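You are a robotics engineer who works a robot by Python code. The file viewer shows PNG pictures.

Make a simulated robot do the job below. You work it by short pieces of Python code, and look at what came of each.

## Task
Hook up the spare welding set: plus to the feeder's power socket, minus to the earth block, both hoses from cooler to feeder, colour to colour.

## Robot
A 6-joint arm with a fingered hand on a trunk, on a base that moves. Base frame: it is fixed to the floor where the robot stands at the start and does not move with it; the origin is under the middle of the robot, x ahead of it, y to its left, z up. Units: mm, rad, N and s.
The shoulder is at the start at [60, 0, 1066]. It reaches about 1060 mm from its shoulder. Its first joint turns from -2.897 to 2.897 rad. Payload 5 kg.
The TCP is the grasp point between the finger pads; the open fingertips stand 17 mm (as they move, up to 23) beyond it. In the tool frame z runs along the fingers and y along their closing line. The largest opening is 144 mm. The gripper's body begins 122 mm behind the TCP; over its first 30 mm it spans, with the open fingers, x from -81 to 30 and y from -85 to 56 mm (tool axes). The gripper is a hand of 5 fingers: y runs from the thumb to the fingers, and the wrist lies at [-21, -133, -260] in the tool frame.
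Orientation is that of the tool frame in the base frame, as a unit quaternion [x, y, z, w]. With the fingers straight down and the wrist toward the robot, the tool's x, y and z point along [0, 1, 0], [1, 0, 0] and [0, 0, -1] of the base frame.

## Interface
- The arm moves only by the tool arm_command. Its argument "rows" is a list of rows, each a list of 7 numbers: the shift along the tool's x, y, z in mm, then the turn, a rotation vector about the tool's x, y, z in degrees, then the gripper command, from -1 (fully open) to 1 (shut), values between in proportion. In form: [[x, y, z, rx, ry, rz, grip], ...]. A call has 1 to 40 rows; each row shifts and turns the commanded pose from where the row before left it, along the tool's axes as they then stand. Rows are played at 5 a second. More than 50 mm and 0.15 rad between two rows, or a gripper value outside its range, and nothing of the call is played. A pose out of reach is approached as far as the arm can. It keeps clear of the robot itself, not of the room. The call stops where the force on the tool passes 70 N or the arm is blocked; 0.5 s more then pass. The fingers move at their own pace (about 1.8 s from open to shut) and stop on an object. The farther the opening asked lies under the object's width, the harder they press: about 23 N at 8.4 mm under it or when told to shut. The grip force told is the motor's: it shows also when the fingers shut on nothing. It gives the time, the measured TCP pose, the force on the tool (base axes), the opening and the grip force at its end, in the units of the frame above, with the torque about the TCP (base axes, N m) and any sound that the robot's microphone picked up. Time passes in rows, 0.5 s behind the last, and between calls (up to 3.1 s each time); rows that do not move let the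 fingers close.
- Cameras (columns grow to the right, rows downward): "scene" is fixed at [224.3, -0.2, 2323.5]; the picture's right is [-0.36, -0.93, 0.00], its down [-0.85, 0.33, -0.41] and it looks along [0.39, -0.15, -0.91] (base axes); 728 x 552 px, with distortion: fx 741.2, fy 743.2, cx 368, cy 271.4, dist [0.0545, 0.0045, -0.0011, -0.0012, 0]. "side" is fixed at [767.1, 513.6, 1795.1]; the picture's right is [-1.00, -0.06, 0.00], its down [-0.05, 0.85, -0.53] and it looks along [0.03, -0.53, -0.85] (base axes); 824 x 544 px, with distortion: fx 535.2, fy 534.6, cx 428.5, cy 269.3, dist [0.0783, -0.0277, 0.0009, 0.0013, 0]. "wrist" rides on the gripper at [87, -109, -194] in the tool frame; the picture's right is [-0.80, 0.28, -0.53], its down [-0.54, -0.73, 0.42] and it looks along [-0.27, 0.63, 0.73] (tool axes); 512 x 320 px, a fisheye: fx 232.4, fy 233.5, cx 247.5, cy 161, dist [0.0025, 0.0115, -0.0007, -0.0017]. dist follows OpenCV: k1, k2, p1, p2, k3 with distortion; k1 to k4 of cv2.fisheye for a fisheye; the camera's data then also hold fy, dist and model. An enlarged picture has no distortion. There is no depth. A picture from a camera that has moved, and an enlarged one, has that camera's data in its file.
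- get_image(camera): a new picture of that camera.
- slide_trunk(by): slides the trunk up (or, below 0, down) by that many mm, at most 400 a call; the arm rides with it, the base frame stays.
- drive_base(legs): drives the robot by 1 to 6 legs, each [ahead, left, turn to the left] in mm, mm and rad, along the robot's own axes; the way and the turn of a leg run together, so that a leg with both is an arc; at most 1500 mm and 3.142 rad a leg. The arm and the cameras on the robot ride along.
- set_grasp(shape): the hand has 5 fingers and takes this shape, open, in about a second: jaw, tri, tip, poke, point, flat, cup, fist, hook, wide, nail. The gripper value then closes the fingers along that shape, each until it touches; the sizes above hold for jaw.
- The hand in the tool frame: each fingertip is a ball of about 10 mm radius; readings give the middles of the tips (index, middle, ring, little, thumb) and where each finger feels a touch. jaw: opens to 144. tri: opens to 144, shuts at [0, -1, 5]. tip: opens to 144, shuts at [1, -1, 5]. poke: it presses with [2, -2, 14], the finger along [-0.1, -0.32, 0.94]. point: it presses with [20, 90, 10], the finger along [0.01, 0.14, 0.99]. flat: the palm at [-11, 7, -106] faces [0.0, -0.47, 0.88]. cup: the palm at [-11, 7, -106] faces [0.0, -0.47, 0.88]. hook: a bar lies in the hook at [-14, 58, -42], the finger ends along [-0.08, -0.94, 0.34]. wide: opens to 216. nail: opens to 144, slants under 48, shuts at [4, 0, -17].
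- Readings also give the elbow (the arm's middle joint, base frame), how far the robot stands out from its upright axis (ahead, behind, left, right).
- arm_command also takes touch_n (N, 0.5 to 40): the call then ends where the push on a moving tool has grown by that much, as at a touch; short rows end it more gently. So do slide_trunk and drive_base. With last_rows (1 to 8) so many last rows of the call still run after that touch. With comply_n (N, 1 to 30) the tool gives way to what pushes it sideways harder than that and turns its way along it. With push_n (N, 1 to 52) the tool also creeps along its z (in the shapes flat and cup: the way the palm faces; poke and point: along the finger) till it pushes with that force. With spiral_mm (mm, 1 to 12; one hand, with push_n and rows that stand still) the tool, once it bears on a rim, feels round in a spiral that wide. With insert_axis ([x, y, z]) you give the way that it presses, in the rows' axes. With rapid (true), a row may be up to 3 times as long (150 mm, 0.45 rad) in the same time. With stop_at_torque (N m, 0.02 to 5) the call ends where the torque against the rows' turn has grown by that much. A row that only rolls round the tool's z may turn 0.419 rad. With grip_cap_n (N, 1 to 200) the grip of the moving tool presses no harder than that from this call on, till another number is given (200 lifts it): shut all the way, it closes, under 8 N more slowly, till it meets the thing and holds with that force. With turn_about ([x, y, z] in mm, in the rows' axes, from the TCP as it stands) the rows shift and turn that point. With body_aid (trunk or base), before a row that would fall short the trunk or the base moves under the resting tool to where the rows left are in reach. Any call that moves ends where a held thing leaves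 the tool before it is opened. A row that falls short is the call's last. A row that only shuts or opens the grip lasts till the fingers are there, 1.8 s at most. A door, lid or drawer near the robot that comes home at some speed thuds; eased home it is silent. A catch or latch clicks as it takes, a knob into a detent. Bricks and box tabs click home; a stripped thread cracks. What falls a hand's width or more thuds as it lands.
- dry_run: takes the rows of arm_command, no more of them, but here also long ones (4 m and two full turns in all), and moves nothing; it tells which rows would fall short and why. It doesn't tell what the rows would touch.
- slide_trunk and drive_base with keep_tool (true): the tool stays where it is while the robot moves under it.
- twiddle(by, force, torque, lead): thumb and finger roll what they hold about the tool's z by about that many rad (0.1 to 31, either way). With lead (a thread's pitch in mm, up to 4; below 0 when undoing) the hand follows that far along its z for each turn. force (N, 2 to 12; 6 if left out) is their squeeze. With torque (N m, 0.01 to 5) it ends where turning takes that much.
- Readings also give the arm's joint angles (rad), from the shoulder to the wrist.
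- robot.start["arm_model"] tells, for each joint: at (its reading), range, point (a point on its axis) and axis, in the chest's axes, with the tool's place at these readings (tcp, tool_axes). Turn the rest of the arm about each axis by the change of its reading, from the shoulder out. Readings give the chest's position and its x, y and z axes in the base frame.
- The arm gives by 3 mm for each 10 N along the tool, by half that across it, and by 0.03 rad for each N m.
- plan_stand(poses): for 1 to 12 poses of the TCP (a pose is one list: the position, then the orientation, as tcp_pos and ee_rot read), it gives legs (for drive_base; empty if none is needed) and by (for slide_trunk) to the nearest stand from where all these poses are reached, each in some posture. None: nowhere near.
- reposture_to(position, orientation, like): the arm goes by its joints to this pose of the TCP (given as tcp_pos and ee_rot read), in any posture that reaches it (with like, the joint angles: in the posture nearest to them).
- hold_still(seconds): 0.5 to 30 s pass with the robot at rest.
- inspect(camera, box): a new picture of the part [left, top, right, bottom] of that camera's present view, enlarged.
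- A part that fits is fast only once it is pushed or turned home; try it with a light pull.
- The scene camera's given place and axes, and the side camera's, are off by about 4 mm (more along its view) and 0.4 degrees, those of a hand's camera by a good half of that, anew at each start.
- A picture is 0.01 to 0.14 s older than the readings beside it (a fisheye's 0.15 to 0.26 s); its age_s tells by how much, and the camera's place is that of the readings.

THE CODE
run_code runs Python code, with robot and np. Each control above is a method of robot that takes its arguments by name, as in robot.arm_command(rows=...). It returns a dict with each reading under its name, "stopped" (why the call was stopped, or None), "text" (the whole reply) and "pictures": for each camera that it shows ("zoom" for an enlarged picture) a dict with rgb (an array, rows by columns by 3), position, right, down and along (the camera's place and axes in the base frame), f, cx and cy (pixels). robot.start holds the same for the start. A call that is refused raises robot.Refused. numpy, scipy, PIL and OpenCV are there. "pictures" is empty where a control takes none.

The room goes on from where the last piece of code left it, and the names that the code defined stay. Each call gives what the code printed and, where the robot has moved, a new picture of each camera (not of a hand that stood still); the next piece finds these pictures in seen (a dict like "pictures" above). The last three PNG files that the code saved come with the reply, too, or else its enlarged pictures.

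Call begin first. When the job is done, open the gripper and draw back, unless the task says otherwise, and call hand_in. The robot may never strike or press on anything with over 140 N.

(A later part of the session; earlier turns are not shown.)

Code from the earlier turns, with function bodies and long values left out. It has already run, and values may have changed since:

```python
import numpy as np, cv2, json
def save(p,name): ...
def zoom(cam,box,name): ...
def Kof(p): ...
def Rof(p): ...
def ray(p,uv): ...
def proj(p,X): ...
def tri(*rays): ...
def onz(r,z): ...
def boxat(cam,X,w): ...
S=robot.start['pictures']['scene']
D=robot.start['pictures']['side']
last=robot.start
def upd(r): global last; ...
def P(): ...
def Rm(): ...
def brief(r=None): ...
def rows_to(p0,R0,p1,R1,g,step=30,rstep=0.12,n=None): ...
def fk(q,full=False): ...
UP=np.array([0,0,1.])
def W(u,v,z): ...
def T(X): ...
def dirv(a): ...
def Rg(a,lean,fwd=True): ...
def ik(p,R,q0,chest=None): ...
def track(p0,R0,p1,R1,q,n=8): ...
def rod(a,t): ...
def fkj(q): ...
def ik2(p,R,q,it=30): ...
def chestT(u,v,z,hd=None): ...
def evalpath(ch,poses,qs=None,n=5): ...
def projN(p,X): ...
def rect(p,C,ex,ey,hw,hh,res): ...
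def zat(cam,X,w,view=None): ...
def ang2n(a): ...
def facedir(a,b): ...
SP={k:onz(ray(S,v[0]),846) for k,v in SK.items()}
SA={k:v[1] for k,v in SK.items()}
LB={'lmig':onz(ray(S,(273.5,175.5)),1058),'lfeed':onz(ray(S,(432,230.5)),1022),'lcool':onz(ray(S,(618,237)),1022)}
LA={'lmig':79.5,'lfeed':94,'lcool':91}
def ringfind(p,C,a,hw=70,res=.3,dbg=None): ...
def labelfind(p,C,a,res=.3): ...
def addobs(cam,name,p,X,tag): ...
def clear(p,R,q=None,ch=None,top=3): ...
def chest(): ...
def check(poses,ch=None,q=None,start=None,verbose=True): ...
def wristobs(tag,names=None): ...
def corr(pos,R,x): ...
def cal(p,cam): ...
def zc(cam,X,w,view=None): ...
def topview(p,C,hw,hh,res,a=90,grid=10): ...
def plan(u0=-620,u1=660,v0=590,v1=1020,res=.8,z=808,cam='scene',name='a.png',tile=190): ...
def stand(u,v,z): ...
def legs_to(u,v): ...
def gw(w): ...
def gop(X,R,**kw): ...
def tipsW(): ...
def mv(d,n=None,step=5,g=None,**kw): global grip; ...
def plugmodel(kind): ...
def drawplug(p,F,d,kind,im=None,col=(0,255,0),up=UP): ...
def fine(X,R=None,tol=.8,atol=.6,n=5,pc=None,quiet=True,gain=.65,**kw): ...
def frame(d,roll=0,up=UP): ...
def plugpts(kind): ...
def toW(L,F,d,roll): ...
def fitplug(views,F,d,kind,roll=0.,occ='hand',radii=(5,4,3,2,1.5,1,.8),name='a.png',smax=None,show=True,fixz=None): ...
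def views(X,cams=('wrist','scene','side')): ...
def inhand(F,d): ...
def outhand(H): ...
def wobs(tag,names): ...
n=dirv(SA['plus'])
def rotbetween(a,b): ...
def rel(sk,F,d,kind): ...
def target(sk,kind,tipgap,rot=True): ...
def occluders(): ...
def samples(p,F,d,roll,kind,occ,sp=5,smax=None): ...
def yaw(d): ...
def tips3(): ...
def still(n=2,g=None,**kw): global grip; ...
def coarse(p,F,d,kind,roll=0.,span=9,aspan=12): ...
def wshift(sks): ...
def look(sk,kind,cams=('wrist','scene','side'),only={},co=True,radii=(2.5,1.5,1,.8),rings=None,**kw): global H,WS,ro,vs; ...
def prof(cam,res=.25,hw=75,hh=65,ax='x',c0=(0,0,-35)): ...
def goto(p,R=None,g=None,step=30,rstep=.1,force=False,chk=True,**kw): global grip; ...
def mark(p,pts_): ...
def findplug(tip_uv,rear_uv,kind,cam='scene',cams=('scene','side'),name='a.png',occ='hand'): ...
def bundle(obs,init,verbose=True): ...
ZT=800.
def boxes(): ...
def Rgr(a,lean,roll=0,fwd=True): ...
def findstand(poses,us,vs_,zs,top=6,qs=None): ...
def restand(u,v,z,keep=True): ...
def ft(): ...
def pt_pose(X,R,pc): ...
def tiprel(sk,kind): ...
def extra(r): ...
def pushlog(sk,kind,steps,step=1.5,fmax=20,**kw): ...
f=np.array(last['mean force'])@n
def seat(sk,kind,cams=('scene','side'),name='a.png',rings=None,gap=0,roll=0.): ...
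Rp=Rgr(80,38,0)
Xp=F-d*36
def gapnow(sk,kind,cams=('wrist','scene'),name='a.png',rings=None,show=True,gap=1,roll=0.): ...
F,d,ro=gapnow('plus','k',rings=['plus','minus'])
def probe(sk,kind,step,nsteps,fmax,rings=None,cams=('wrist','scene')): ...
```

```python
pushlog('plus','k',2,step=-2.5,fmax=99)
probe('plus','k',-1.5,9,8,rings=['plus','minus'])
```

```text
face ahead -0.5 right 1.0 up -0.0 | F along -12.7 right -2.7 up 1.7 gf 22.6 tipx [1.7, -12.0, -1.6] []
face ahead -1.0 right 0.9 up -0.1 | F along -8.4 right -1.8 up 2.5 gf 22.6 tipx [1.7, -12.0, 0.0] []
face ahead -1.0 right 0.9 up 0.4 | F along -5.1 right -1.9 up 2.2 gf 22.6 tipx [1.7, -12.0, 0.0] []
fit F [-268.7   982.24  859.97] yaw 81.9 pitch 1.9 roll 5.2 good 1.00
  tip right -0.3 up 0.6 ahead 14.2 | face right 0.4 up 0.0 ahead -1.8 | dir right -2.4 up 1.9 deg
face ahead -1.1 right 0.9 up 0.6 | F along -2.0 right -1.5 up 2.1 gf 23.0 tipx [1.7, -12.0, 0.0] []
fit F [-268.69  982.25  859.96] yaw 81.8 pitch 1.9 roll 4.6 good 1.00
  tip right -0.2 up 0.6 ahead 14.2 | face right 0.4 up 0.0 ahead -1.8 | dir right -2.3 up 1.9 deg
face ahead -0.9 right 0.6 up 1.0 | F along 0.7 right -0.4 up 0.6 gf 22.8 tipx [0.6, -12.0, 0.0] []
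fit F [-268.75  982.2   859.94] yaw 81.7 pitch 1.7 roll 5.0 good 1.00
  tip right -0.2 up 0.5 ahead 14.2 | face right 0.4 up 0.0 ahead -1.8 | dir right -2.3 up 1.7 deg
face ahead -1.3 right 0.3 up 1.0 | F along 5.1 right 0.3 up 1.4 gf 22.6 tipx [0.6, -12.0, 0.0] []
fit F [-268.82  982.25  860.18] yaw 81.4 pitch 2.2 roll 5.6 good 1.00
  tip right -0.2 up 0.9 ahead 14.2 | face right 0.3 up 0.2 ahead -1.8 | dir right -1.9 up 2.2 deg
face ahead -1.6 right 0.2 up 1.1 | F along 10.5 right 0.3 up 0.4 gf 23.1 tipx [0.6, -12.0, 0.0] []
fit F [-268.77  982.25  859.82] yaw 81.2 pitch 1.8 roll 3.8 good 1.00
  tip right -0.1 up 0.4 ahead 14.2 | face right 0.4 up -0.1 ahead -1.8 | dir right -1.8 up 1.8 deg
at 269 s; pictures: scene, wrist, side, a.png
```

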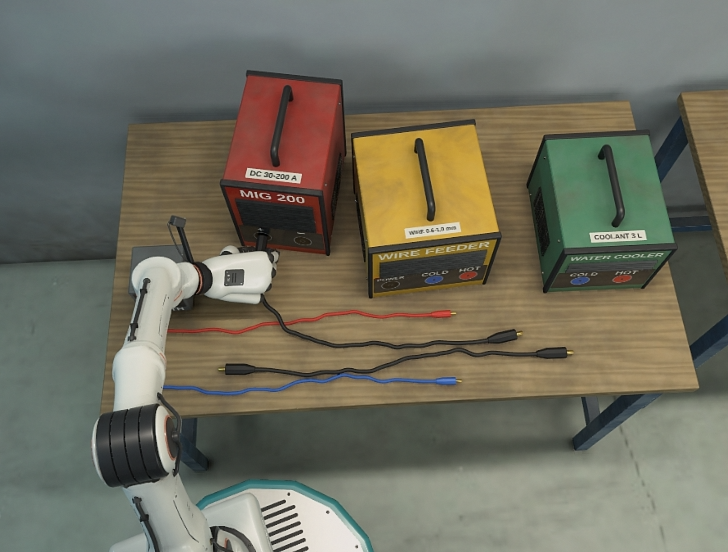

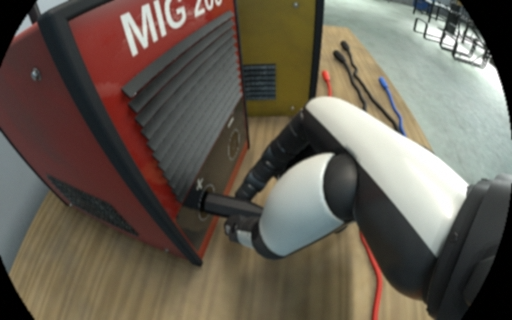

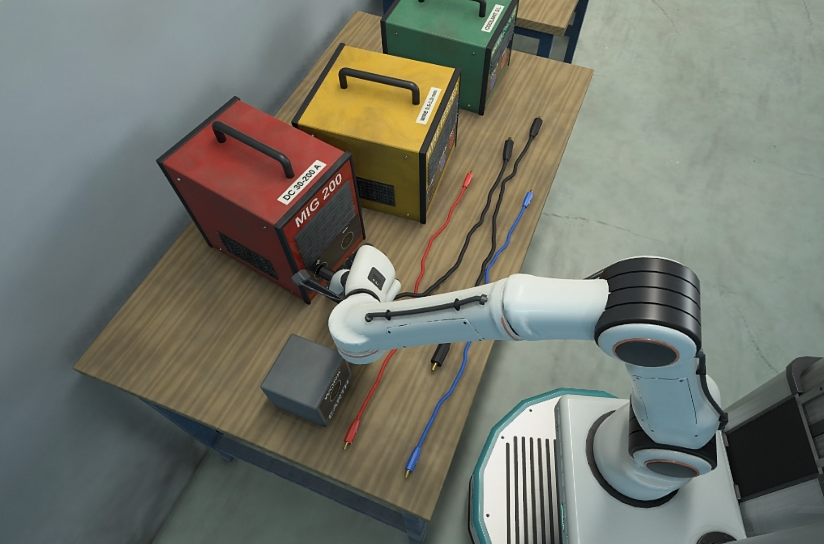

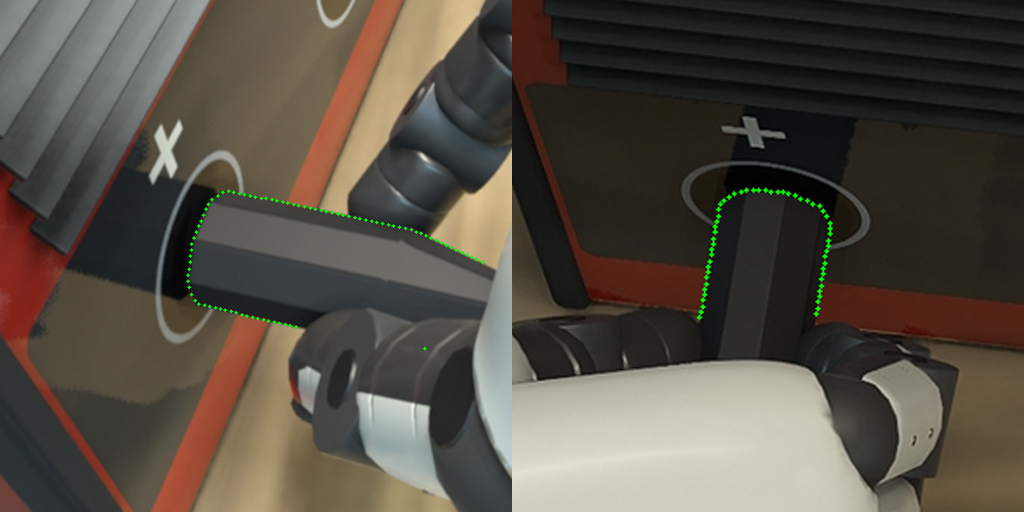

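```python
pushlog('plus','k',1,step=3,fmax=99)
still(3,gw(30))
Xp=F-d*53;fine(Xp,Rgr(79.5,38,0),touch_n=4)
still(4,1.0);ft()
F,d,ro=gapnow('plus','k',rings=['plus','minus']);H=inhand(F,d)
probe('plus','k',3,9,33,rings=['plus','minus']);ft()
```

```text
face ahead -0.9 right 0.5 up 1.0 | F along 3.1 right 0.8 up 0.6 gf 23.0 tipx [1.6, -12.0, -1.1] []
fine: err [-0.13  0.23 -0.03] aerr [-0.13  0.12  0.4 ] F [-0.7  -0.44 -0.3 ] n 2
   tips [[1.4, 12.4, 5.4], [-12.6, -4.7, -78.5], [0.2, -18.4, 4.8]] touch [[1.6, 7.6, 7.3], [2.4, -10.5, 5.0]] w 11.6 gf 23.6 F [-0.07 -0.44 -0.4 ] t 275.5
fit F [-268.82  982.31  860.13] yaw 81.1 pitch 2.0 roll 4.4 good 1.00
  tip right -0.2 up 0.7 ahead 14.3 | face right 0.3 up 0.2 ahead -1.7 | dir right -1.7 up 2.0 deg
face ahead -1.8 right 0.3 up 0.5 | F along -8.4 right 1.1 up -0.2 gf 23.3 tipx [0.5, -12.1, 0.2] []
fit F [-268.77  982.23  859.99] yaw 81.3 pitch 1.7 roll 4.4 good 1.00
  tip right -0.2 up 0.5 ahead 14.2 | face right 0.4 up 0.1 ahead -1.8 | dir right -1.8 up 1.7 deg
face ahead -0.5 right 1.4 up 0.7 | F along -13.7 right 0.9 up 0.2 gf 23.1 tipx [1.7, -12.1, -1.3] ['heard: snap']
fit F [-268.78  982.38  860.06] yaw 81.4 pitch 2.1 roll 5.3 good 0.98
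  tip right -0.2 up 0.7 ahead 14.3 | face right 0.3 up 0.1 ahead -1.6 | dir right -2.0 up 2.1 deg
face ahead -1.5 right 4.4 up -2.5 | F along -23.0 right 3.7 up 0.3 gf 23.3 tipx [14.9, -11.6, 0.6] []
fit F [-268.38  983.58  860.19] yaw 82.3 pitch 3.3 roll 9.8 good 0.99
  tip right -0.3 up 1.2 ahead 15.6 | face right 0.5 up 0.3 ahead -0.4 | dir right -2.9 up 3.3 deg
face ahead 0.0 right 5.2 up -1.2 | F along -27.8 right 4.2 up 0.2 gf 22.6 tipx [13.2, -11.6, -1.0] []
fit F [-268.45  983.28  860.11] yaw 82.6 pitch 2.1 roll 12.6 good 0.99
  tip right -0.4 up 0.8 ahead 15.3 | face right 0.5 up 0.2 ahead -0.7 | dir right -3.1 up 2.1 deg
face ahead 0.9 right 5.7 up -0.2 | F along -31.5 right 3.4 up 0.3 gf 23.2 tipx [12.8, -11.6, -3.4] []
fit F [-268.47  983.32  860.1 ] yaw 82.5 pitch 2.1 roll 12.7 good 0.99
  tip right -0.4 up 0.8 ahead 15.3 | face right 0.5 up 0.2 ahead -0.7 | dir right -3.1 up 2.1 deg
face ahead 4.8 right 5.3 up 1.2 | F along -29.4 right 3.9 up 2.8 gf 23.4 tipx [13.0, -11.6, -8.3] []
fit F [-268.5  983.4  860. ] yaw 82.0 pitch 2.2 roll 14.6 good 0.97
  tip right -0.3 up 0.7 ahead 15.4 | face right 0.4 up 0.1 ahead -0.6 | dir right -2.6 up 2.2 deg
face ahead 7.8 right 5.2 up 2.3 | F along -32.8 right 3.2 up 4.9 gf 23.4 tipx [13.0, -11.6, -10.0] []
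fit F [-268.52  983.41  860.01] yaw 81.8 pitch 2.2 roll 15.8 good 0.99
  tip right -0.3 up 0.7 ahead 15.4 | face right 0.4 up 0.1 ahead -0.6 | dir right -2.3 up 2.2 deg
face ahead 9.6 right 3.6 up 2.9 | F along -36.3 right 2.7 up 5.8 gf 23.0 tipx [13.4, -11.6, -10.6] []
fit F [-268.54  983.44  859.97] yaw 81.8 pitch 2.3 roll 16.1 good 1.00
  tip right -0.3 up 0.7 ahead 15.4 | face right 0.4 up 0.0 ahead -0.6 | dir right -2.3 up 2.3 deg
   tips [[13.4, 10.8, 6.5], [-11.6, -4.2, -84.1], [-10.6, -19.3, 3.6]] touch [[12.1, 5.0, 7.1], [-8.4, -11.6, 2.9]] w 10.9 gf 23.0 F [ -4.83 -35.95   5.1 ] t 283.1
at 283 s; pictures: scene, wrist, side, a.png
```

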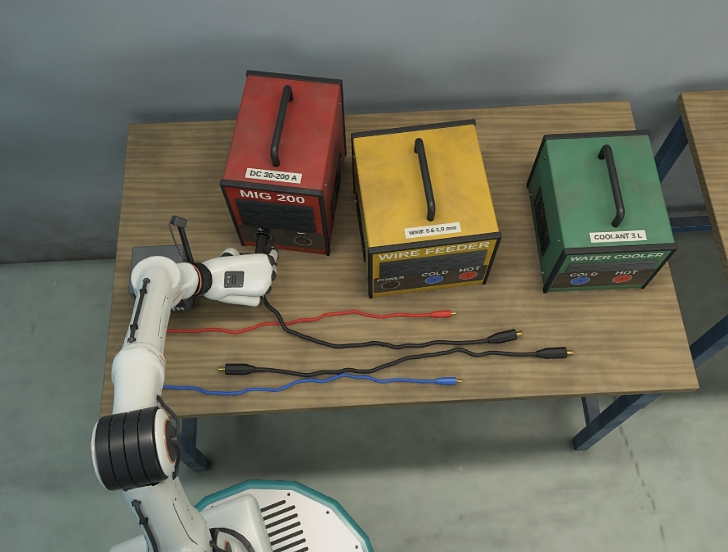

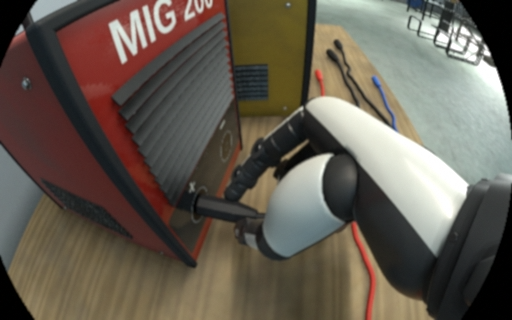

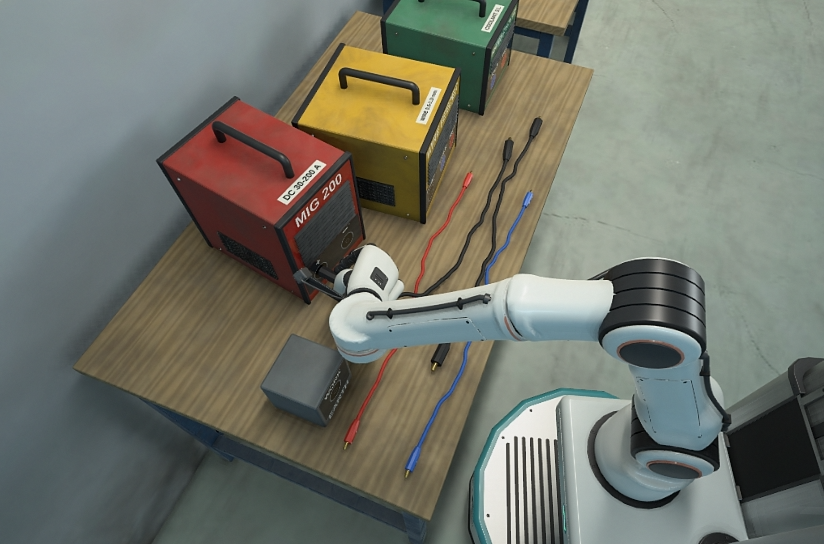

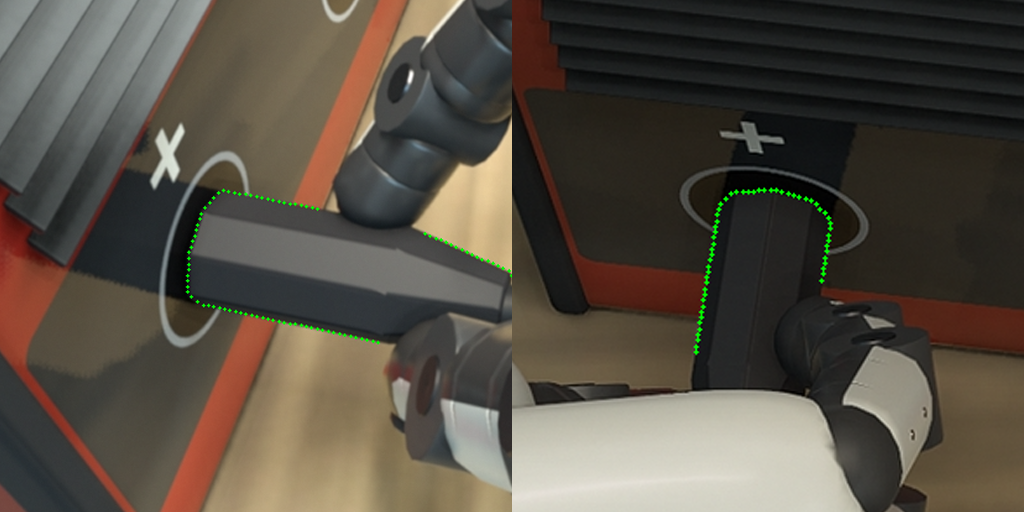

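```python
r=pushlog('plus','k',5,step=-3,fmax=99) 
ft()
still(4,gw(40));ft();print(extra(last))
mv(-n*10+UP*35,step=6)
gop(W(-290,840,950),Rgr(100,30))
F,d,ro,vs=seat('plus','k',('wrist','scene','side'),rings=['minus'],roll=.25)
def devcheck():
    for k in LB:
        z=zc('scene',LB[k],130);X,w,h,an=labelfind(z,LB[k],LA[k]);print(k,'moved',T(X-LB[k]),'angle %.1f'%an,round(w,1),round(h,1))
devcheck()
```

```text
face ahead 9.5 right 3.4 up 2.9 | F along -31.2 right 3.2 up 5.6 gf 23.1 tipx [13.4, -11.6, -10.6] []
face ahead 8.7 right 4.0 up 2.9 | F along -21.5 right 3.2 up 4.9 gf 22.6 tipx [13.8, -11.6, -10.6] []
face ahead 8.2 right 3.7 up 2.9 | F along -15.0 right 3.5 up 5.2 gf 22.7 tipx [13.8, -11.6, -9.9] []
face ahead 7.7 right 4.1 up 3.1 | F along -9.6 right 3.2 up 3.6 gf 22.6 tipx [13.8, -11.6, -8.5] []
face ahead 7.2 right 3.6 up 3.0 | F along -4.0 right 3.9 up 3.7 gf 22.7 tipx [13.8, -11.6, -8.5] []
   tips [[13.8, 12.1, 6.5], [-11.6, -4.2, -84.1], [-8.5, -18.1, 3.4]] touch [[12.8, 5.9, 8.2], [-6.4, -12.1, 1.7]] w 10.5 gf 22.7 F [ 2.68 -5.33  4.1 ] t 287.6
   tips [[-0.4, 30.7, 5.3], [-12.5, -5.5, -67.2], [-0.2, -31.8, 3.5]] touch [] w 42.3 gf 0.0 F [-0.32 -0.31 -0.7 ] t 290.4
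[]
at [-277.91  926.19  896.7 ] F [-0.1  -0.35  0.7 ] w 42.3 gf 0.0 stop None
at [-287.11  838.99  953.9 ] err [ 2.37  1.8  -0.28] aerr [-0.02 -0.07  0.27] F [0.13 0.25 0.9 ] w 42.3 gf 0.0
fit F [-268.58  983.61  859.37] yaw 81.4 pitch 0.6 roll 16.1 good 0.98
  tip right -0.3 up -0.4 ahead 15.6 | face right 0.3 up -0.6 ahead -0.4 | dir right -1.9 up 0.6 deg
lmig moved [ 0.01 -0.    0.  ] angle 79.5 109.8 21.9
lfeed moved [-0.09  0.05  0.  ] angle 94.3 109.9 22.0
lcool moved [ 0.04 -0.06  0.  ] angle 89.5 110.2 22.2
at 294 s; pictures: scene, wrist, side, a.png
```

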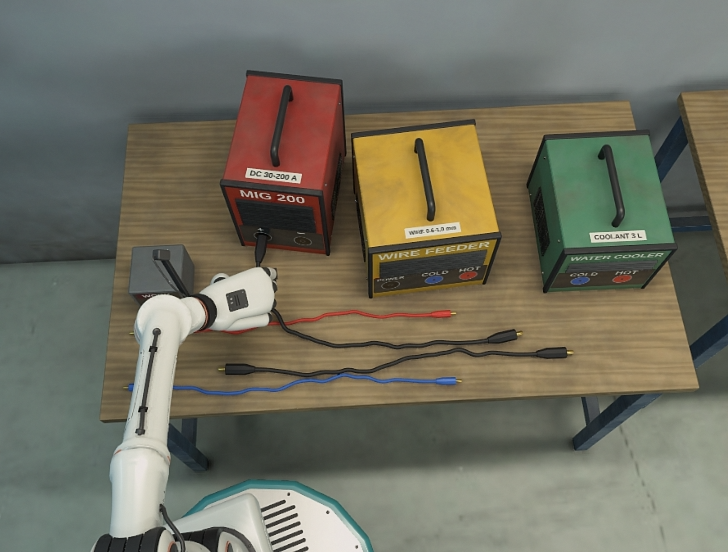

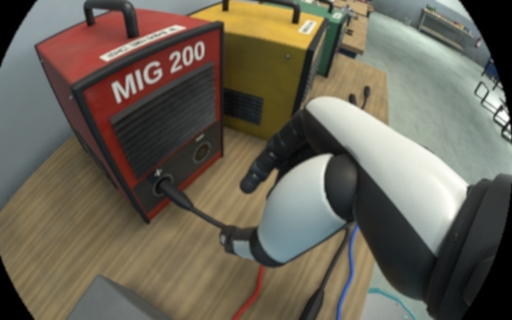

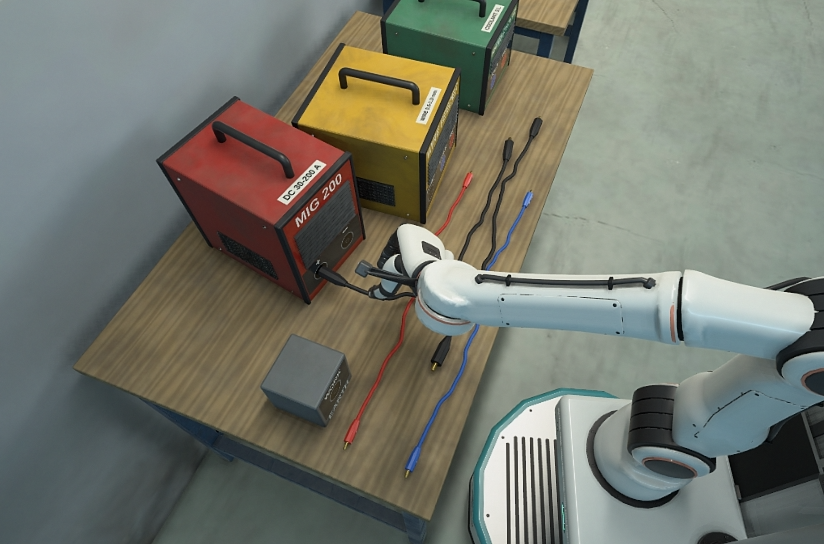

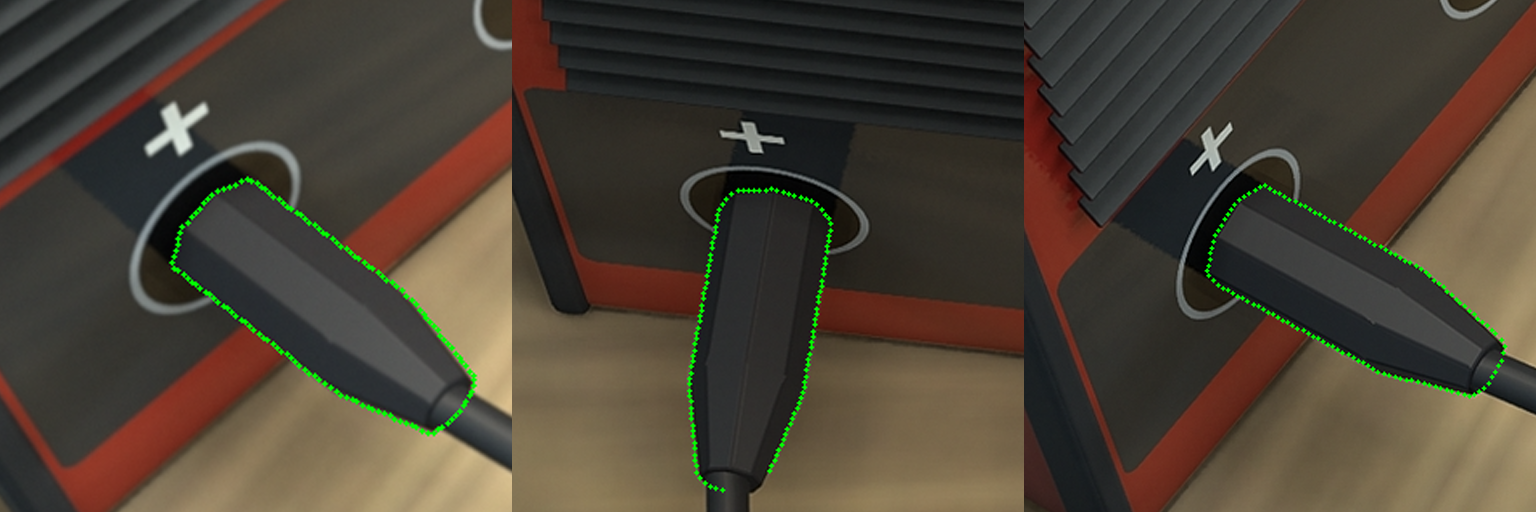

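```python
gop(W(-420,760,1000),Rgr(120,15))
plan()
Fk,dk,ro=findplug((533,333),(499,338),'k',name='b.png')
```

```text
at [-419.8   756.13 1005.3 ] err [-0.64 -2.41  0.55] aerr [ 0.19 -0.09 -0.21] F [-0.2  -0.69 -0.3 ] w 42.3 gf 0.0
fit F [284.1  735.56 817.2 ] yaw 6.8 pitch 6.7 roll 2.0 good 0.97
at 296 s; pictures: scene, wrist, side, a.png, b.png
```

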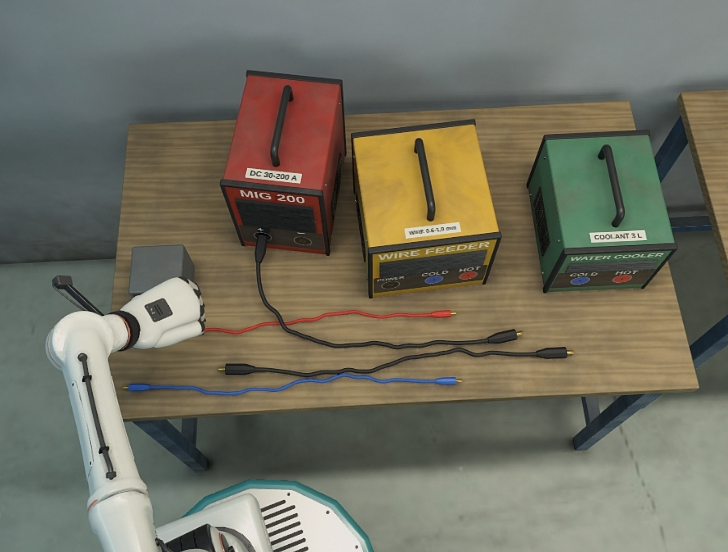

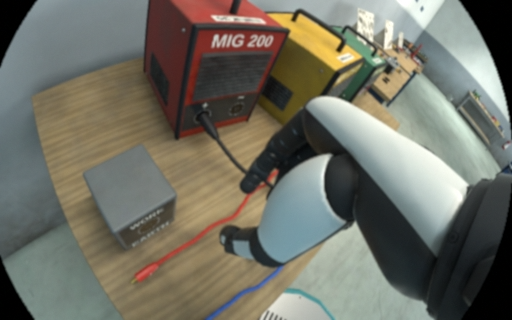

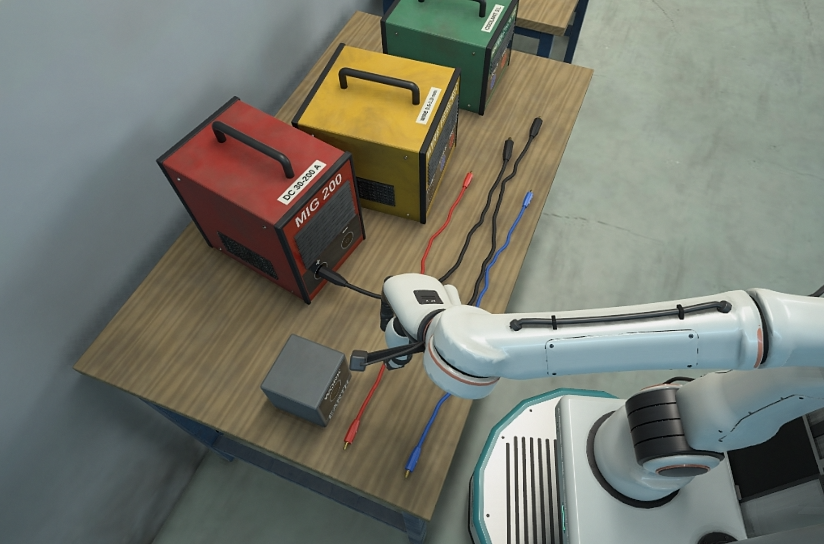

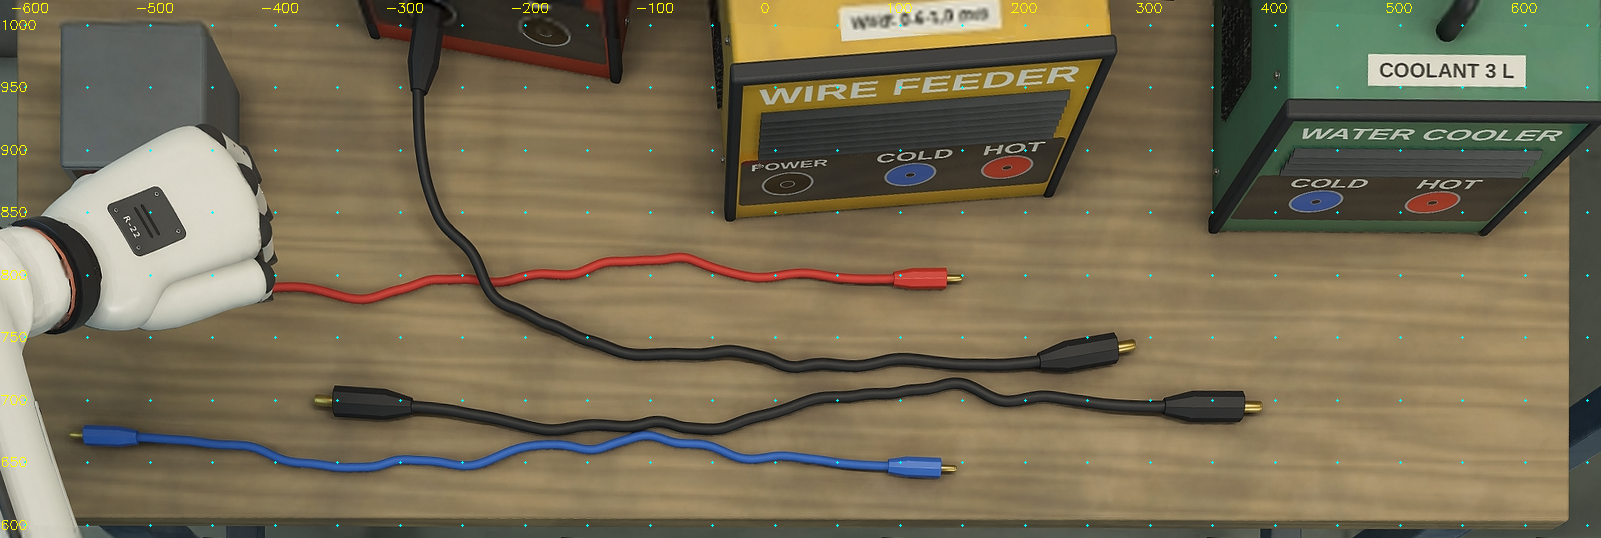

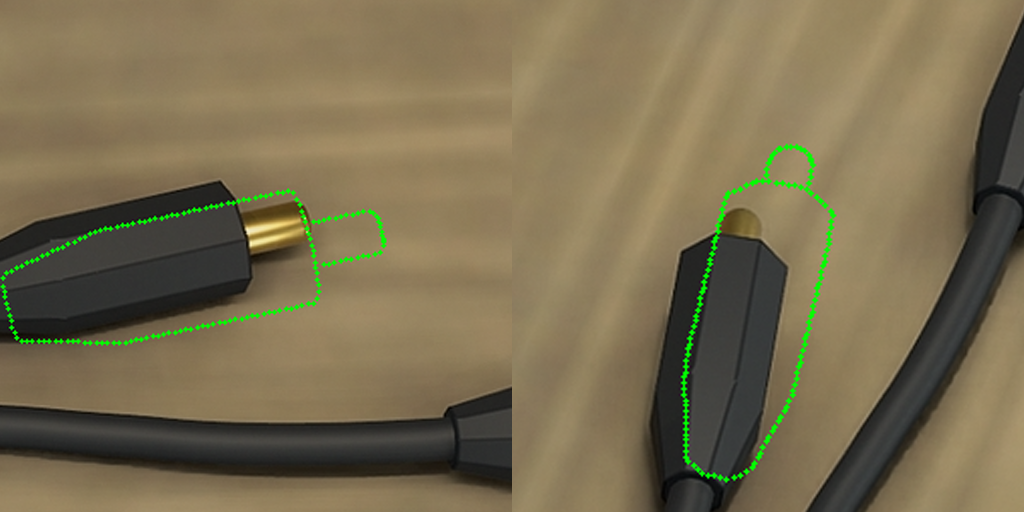

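```python
def findplug(tip,rear,kind,cams=('scene','side'),name='a.png',occ='hand',roll=0.):
    z=ZT+plugmodel(kind)['af']/2;pc_=cal(S,'scene')
    def lift(uv): X=W(*uv,808);r=X-pc_['position'];return pc_['position']+r*(z-pc_['position'][2])/r[2]
    a=lift(tip);b=lift(rear);d=(a-b)/np.linalg.norm(a-b);F=a-d*plugmodel(kind)['pin']
    vs=[zc(c_,F-d*15,{'wrist':130,'scene':120,'side':135}[c_]) for c_ in cams]
    F,d=coarse(vs[0],F,d,kind,roll,span=4,aspan=6)
    return fitplug(vs,F,d,kind,roll=roll,radii=(3,2,1.5,1,.8),name=name,occ=occ)
Fk,dk,ro=findplug((289,745),(211,729),'k',name='b.png')
dk[2]=0;dk/=np.linalg.norm(dk);Xk=Fk-dk*38
for r_ in (2,0,-3,-8):
    R=Rgr(yaw(dk),3,r_);print(r_,clear(Xk+UP*7,R,top=4))
# heights of the feeder's and cooler's top frames
for nm,a,b in (('feedTL',(367,249),(420,152)),('feedTR',(502,233),(459,68)),('coolTL',(564,248),(490,37))): print(nm,T(tri(ray(cal(S,'scene'),a),ray(cal(D,'side'),b))[0]))
```

```text
fit F [271.28 740.67 810.93] yaw 10.0 pitch 0.6 roll 3.0 good 0.88
2 [(-17, 'wr2', 'feed'), (-17, 'wr2', 'feedg'), (24, 'wr2', 'feedh'), (32, 'cam', 'cool')]
0 [(-13, 'wr2', 'feedg'), (-12, 'wr2', 'feed'), (29, 'wr2', 'feedh'), (32, 'cam', 'cool')]
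-3 [(-4, 'wr2', 'feedg'), (-3, 'wr2', 'feed'), (33, 'cam', 'cool'), (33, 'cam', 'coolg')]
-8 [(14, 'wr2', 'feedg'), (17, 'wr2', 'feed'), (34, 'cam', 'cool'), (34, 'cam', 'coolg')]
feedTL [ -42.09  854.06 1033.93]
feedTR [ 224.7   872.79 1029.24]
coolTL [ 340.01  836.52 1033.89]
at 296 s; pictures: b.png
```

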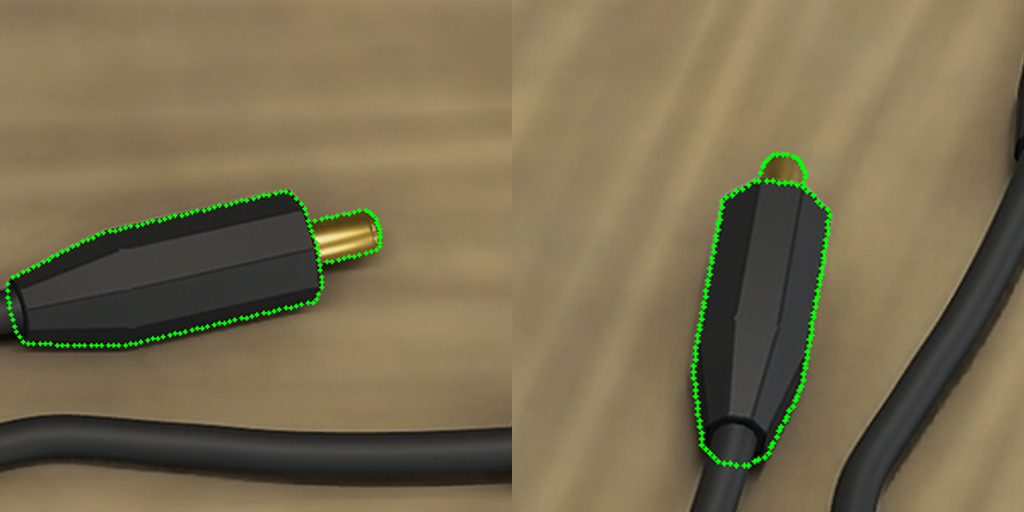

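```python
PC=np.array([0,0,5.])
Xr=Fk-dk*27;Rr=Rgr(yaw(dk),0,0,False)
path=[(Xr+UP*80,Rr),(Xr+UP*7,Rr),(W(200,730,960),Rgr(20,0,0,False)),(W(60,730,960),Rgr(70,0,0,False)),(W(0,750,900),Rgr(100,0,0,False)),(W(0,750,818),Rgr(100,0,0,False))]
for p,R in path: print(clear(p,R))
res=findstand(path,range(-100,601,100),(100,170,240),(750,850,950,1050))
```

```text
[(57, 'litK', 'coolg'), (61, 'litK', 'cool'), (63, 'midP', 'feedg')]
[(47, 'thM', 'table'), (57, 'litK', 'coolg'), (61, 'litK', 'cool')]
[(61, 'rinP', 'feedg'), (67, 'rinP', 'feed'), (106, 'litP', 'coolg')]
[(36, 'litP', 'feedg'), (41, 'litP', 'feed'), (81, 'litK', 'feedh')]
[(14, 'palm2', 'feedg'), (19, 'palm2', 'feed'), (66, 'palm4', 'feedh')]
[(10, 'palm4', 'feedg'), (15, 'palm4', 'feed'), (47, 'thM', 'table')]
(0.24, 0.24, 0.5, 100, 100, 850, (49, 'fore', 'feedh'))
(0.24, 0.24, 0.43, 200, 100, 850, (49, 'fore', 'feedh'))
(0.23, 0.23, 0.49, 100, 100, 950, (49, 'fore', 'feedh'))
(0.22, 0.22, 0.41, 300, 100, 850, (49, 'fore', 'feedh'))
(0.21, 0.24, 0.34, 100, 170, 750, (49, 'fore', 'feedh'))
(0.21, 0.23, 0.36, 100, 170, 950, (49, 'fore', 'feedh'))
at 296 s; pictures: none, as the robot has not moved
```

```python
upd(robot.set_grasp(shape='tri'));still(2,gw(31))
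restand(150,110,None,keep=False)
restand(None,None,860)
gop(W(200,690,960),Rgr(170,0,0))
gop(Xr+UP*60,Rr)
side_=dirv(yaw(dk)+90)
X=Xr+side_*1.5;X[2]=832;fine(X,Rr,tol=.8)
v=zc('wrist',Fk-dk*30,110);a=drawplug(v,Fk,dk,'k');v=zc('side',Fk-dk*30,80);save(np.hstack([a,drawplug(v,Fk,dk,'k')[:512]]),'a.png');print(tips3())
```

```text
base None
chest [152.81 113.79 949.5 ] tcp [  83.66  623.33 1003.7 ] [-0.07 -0.33  0.    2.1  -1.05  1.3   1.39]
trunk None
chest [152.84 113.37 862.6 ] tcp [  83.6   623.52 1003.7 ] [-0.07 -0.33  0.    1.9  -1.08  1.51  1.17]
at [200.93 691.81 964.1 ] err [ 0.95  1.9  -0.9 ] aerr [-0.18  0.31  0.1 ] F [ 0.35 -0.1   0.6 ] w 30.8 gf 0.3
at [244.67 735.47 876.7 ] err [-0.02 -0.52  0.77] aerr [ 0.49 -0.3  -0.24] F [0.1  0.66 0.8 ] w 30.8 gf 0.1
fine: err [ 0.39  0.55 -0.1 ] aerr [-0.08 -0.35 -0.16] F [0.13 0.25 0.2 ] n 4
[[228.2, 760.5, 830.3], [251.9, 766.1, 830.8], [250.2, 711.4, 833.0]]
at 313 s; pictures: scene, wrist, side, a.png
```

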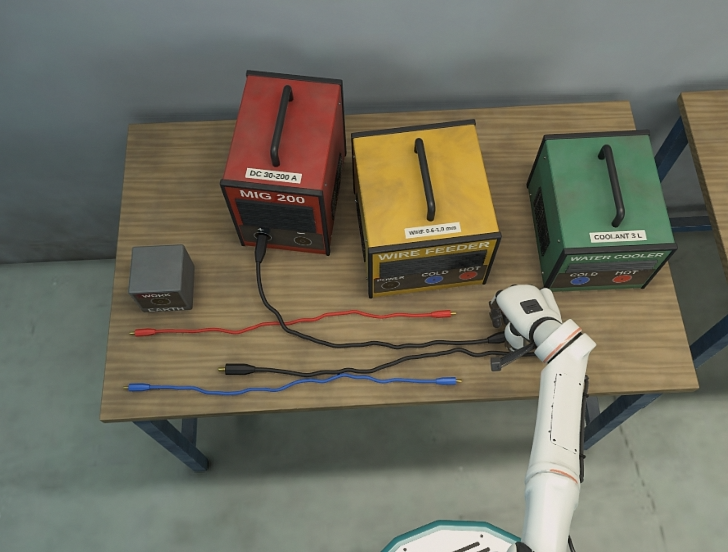

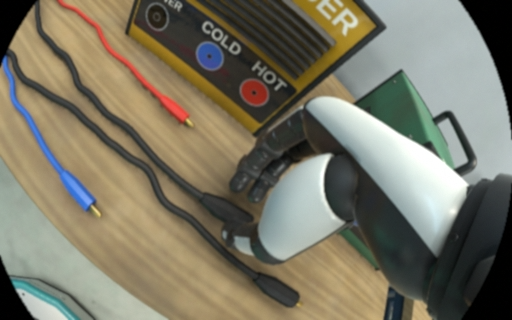

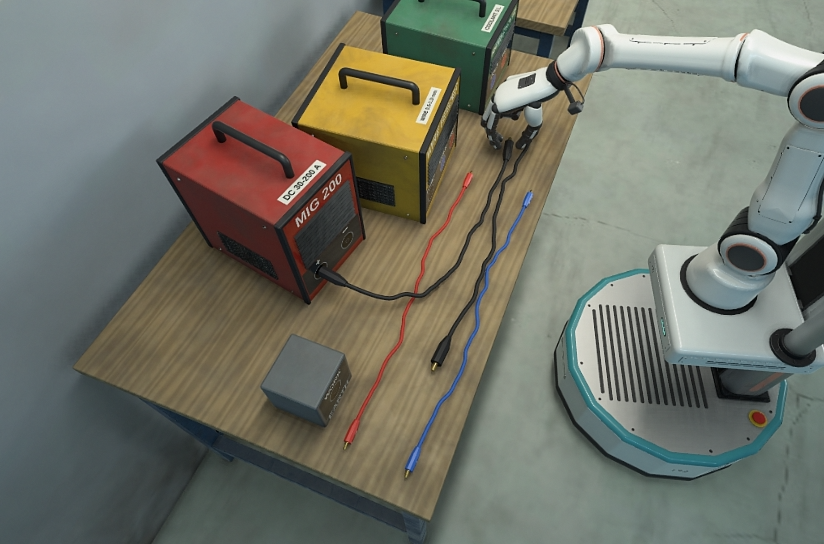

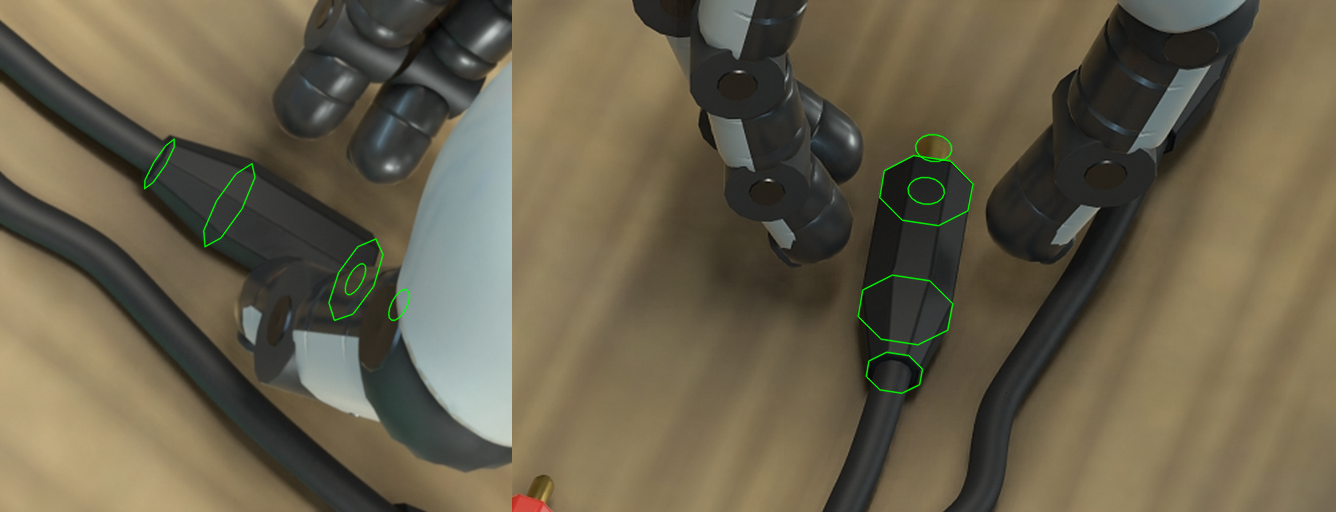

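```python
def pcz(): return (P()+Rm()@PC)[2]
def downclose(cap=12,zmax=815.2,push=4):
    r=mv(-UP*(pcz()-807),step=2,touch_n=2.5);print(tips3());ft()
    r=still(3,push_n=push);print('pinch z %.1f'%pcz())
    if pcz()>zmax: print('NOT DEEP');return False
    r=still(5,1.0,push_n=push,grip_cap_n=cap);print(tips3(),r['stopped']);ft();return True
if downclose():
    mv(UP*20,step=4);ft()
save(np.hstack([zc('wrist',P()+Rm()@PC,110)['rgb'],zc('side',P()+Rm()@PC,80)['rgb'][:512]]),'a.png')
```

```text
at [244.4  737.27 819.5 ] F [-0.66  0.42  1.2 ] w 29.1 gf 0.0 stop stopped in row 12: the force on the tool changed by as much as was asked; the commanded pose now lies on the row's line, as far along as the tool got
[[227.8, 759.7, 812.8], [251.6, 765.4, 813.3], [248.8, 710.3, 815.1]]
   tips [[12.6, 25.0, 6.5], [-11.8, 26.5, 6.1], [0.3, -27.3, 4.5]] touch [] w 29.1 gf 0.0 F [-0.66  0.42  1.2 ] t 315.6
pinch z 813.5
[[228.8, 752.8, 811.7], [254.3, 757.2, 810.9], [249.5, 716.4, 812.7]] None
   tips [[13.5, 16.9, 5.7], [-12.4, 16.9, 6.6], [-0.7, -22.5, 4.8]] touch [[10.1, 11.3, 9.2], [-13.2, 8.7, 5.6], [-0.4, -15.2, 6.1]] w 14.4 gf 12.1 F [-1.37 -1.29  3.7 ] t 318.9
at [245.41 736.44 837.4 ] F [-0.57  0.45 -0.6 ] w 14.4 gf 12.0 stop None
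   tips [[13.5, 16.9, 5.7], [-12.4, 16.9, 6.6], [-0.7, -22.5, 4.8]] touch [[13.2, 8.7, 5.7], [-12.6, 9.1, 6.1], [-0.4, -12.3, 5.9]] w 14.4 gf 12.0 F [-0.57  0.45 -0.6 ] t 320.2
at 320 s; pictures: scene, wrist, side, a.png
```

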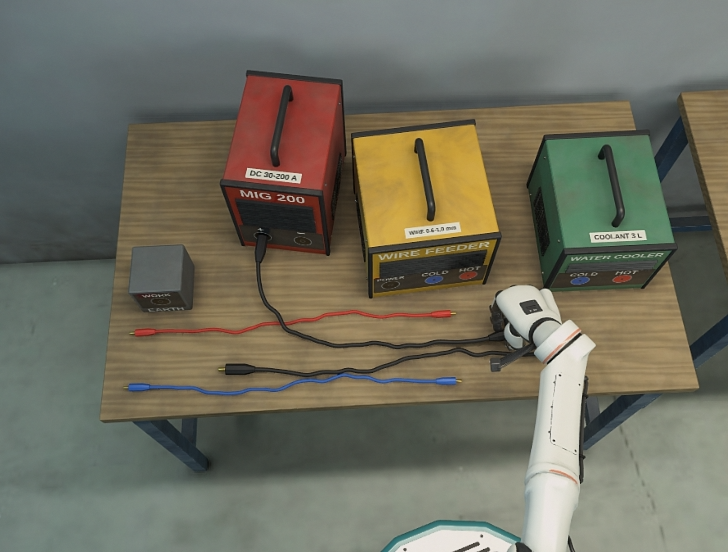

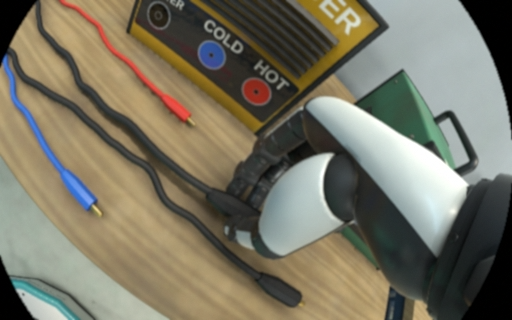

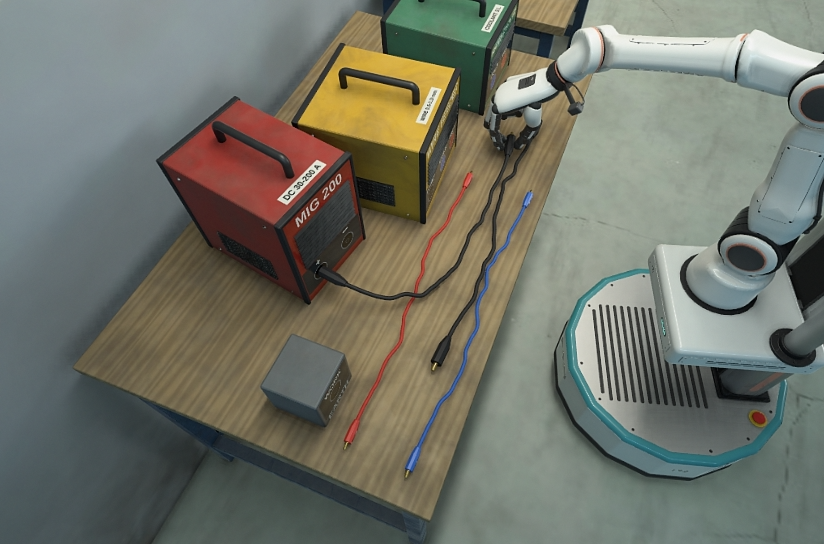

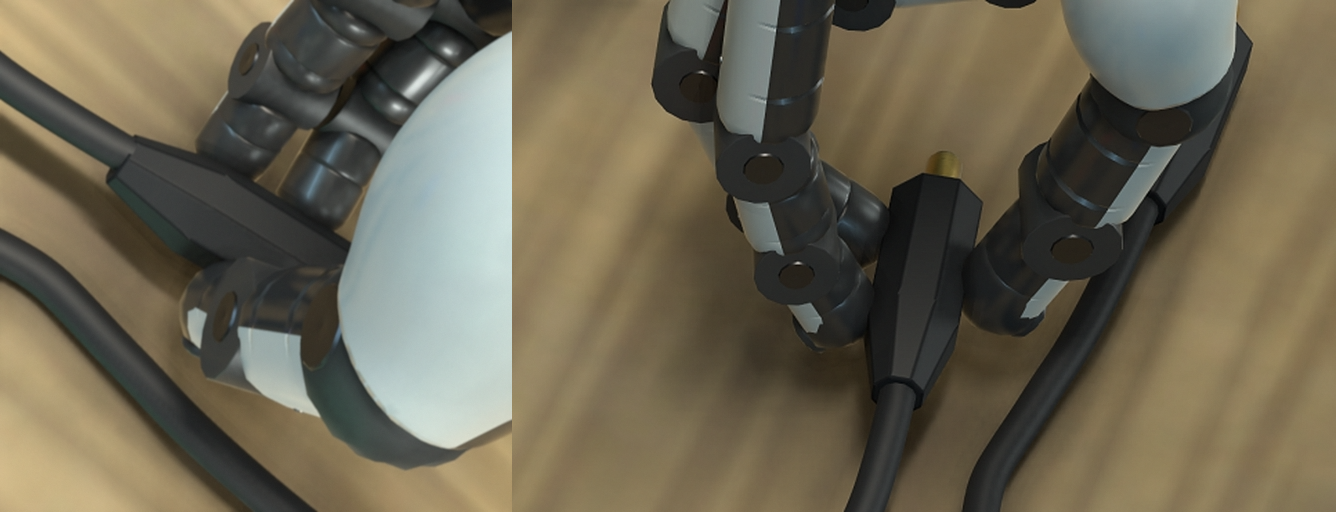

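```python
def snap(box=[190,230,600,430],cam='scene'): 
    im=robot.inspect(camera=cam,box=box)['pictures']['zoom']['rgb'];return im
def snap2(): return np.hstack([cv2.resize(snap([190,200,600,440]),(728,426)),cv2.resize(snap([300,120,600,400],'side'),(456,426))])
ims=[]
gop(W(215,735,960),Rgr(20,0,0,False),step=12,rstep=.05);ims.append(snap2())
gop(W(110,735,980),Rgr(55,0,0,False),step=12,rstep=.05);ims.append(snap2());ft()
save(np.vstack(ims),'a.png')
```

```text
at [213.63 736.84 964.4 ] err [-1.34  1.93 -0.6 ] aerr [ 0.1   0.21 -0.06] F [-0.38  0.51 -1.5 ] w 14.2 gf 12.6
at [110.11 734.12 985.  ] err [ 0.13 -0.79  0.  ] aerr [-0.27  0.5   0.13] F [ 0.38  0.12 -1.1 ] w 14.6 gf 11.4
   tips [[13.5, 16.9, 5.7], [-10.9, 16.8, 6.7], [1.0, -20.9, 4.7]] touch [[13.0, 10.2, 6.0], [-12.6, 9.0, 5.8], [-0.4, -13.3, 5.8]] w 14.6 gf 11.4 F [ 0.38  0.12 -1.1 ] t 325.8
at 326 s; pictures: scene, wrist, side, a.png
```

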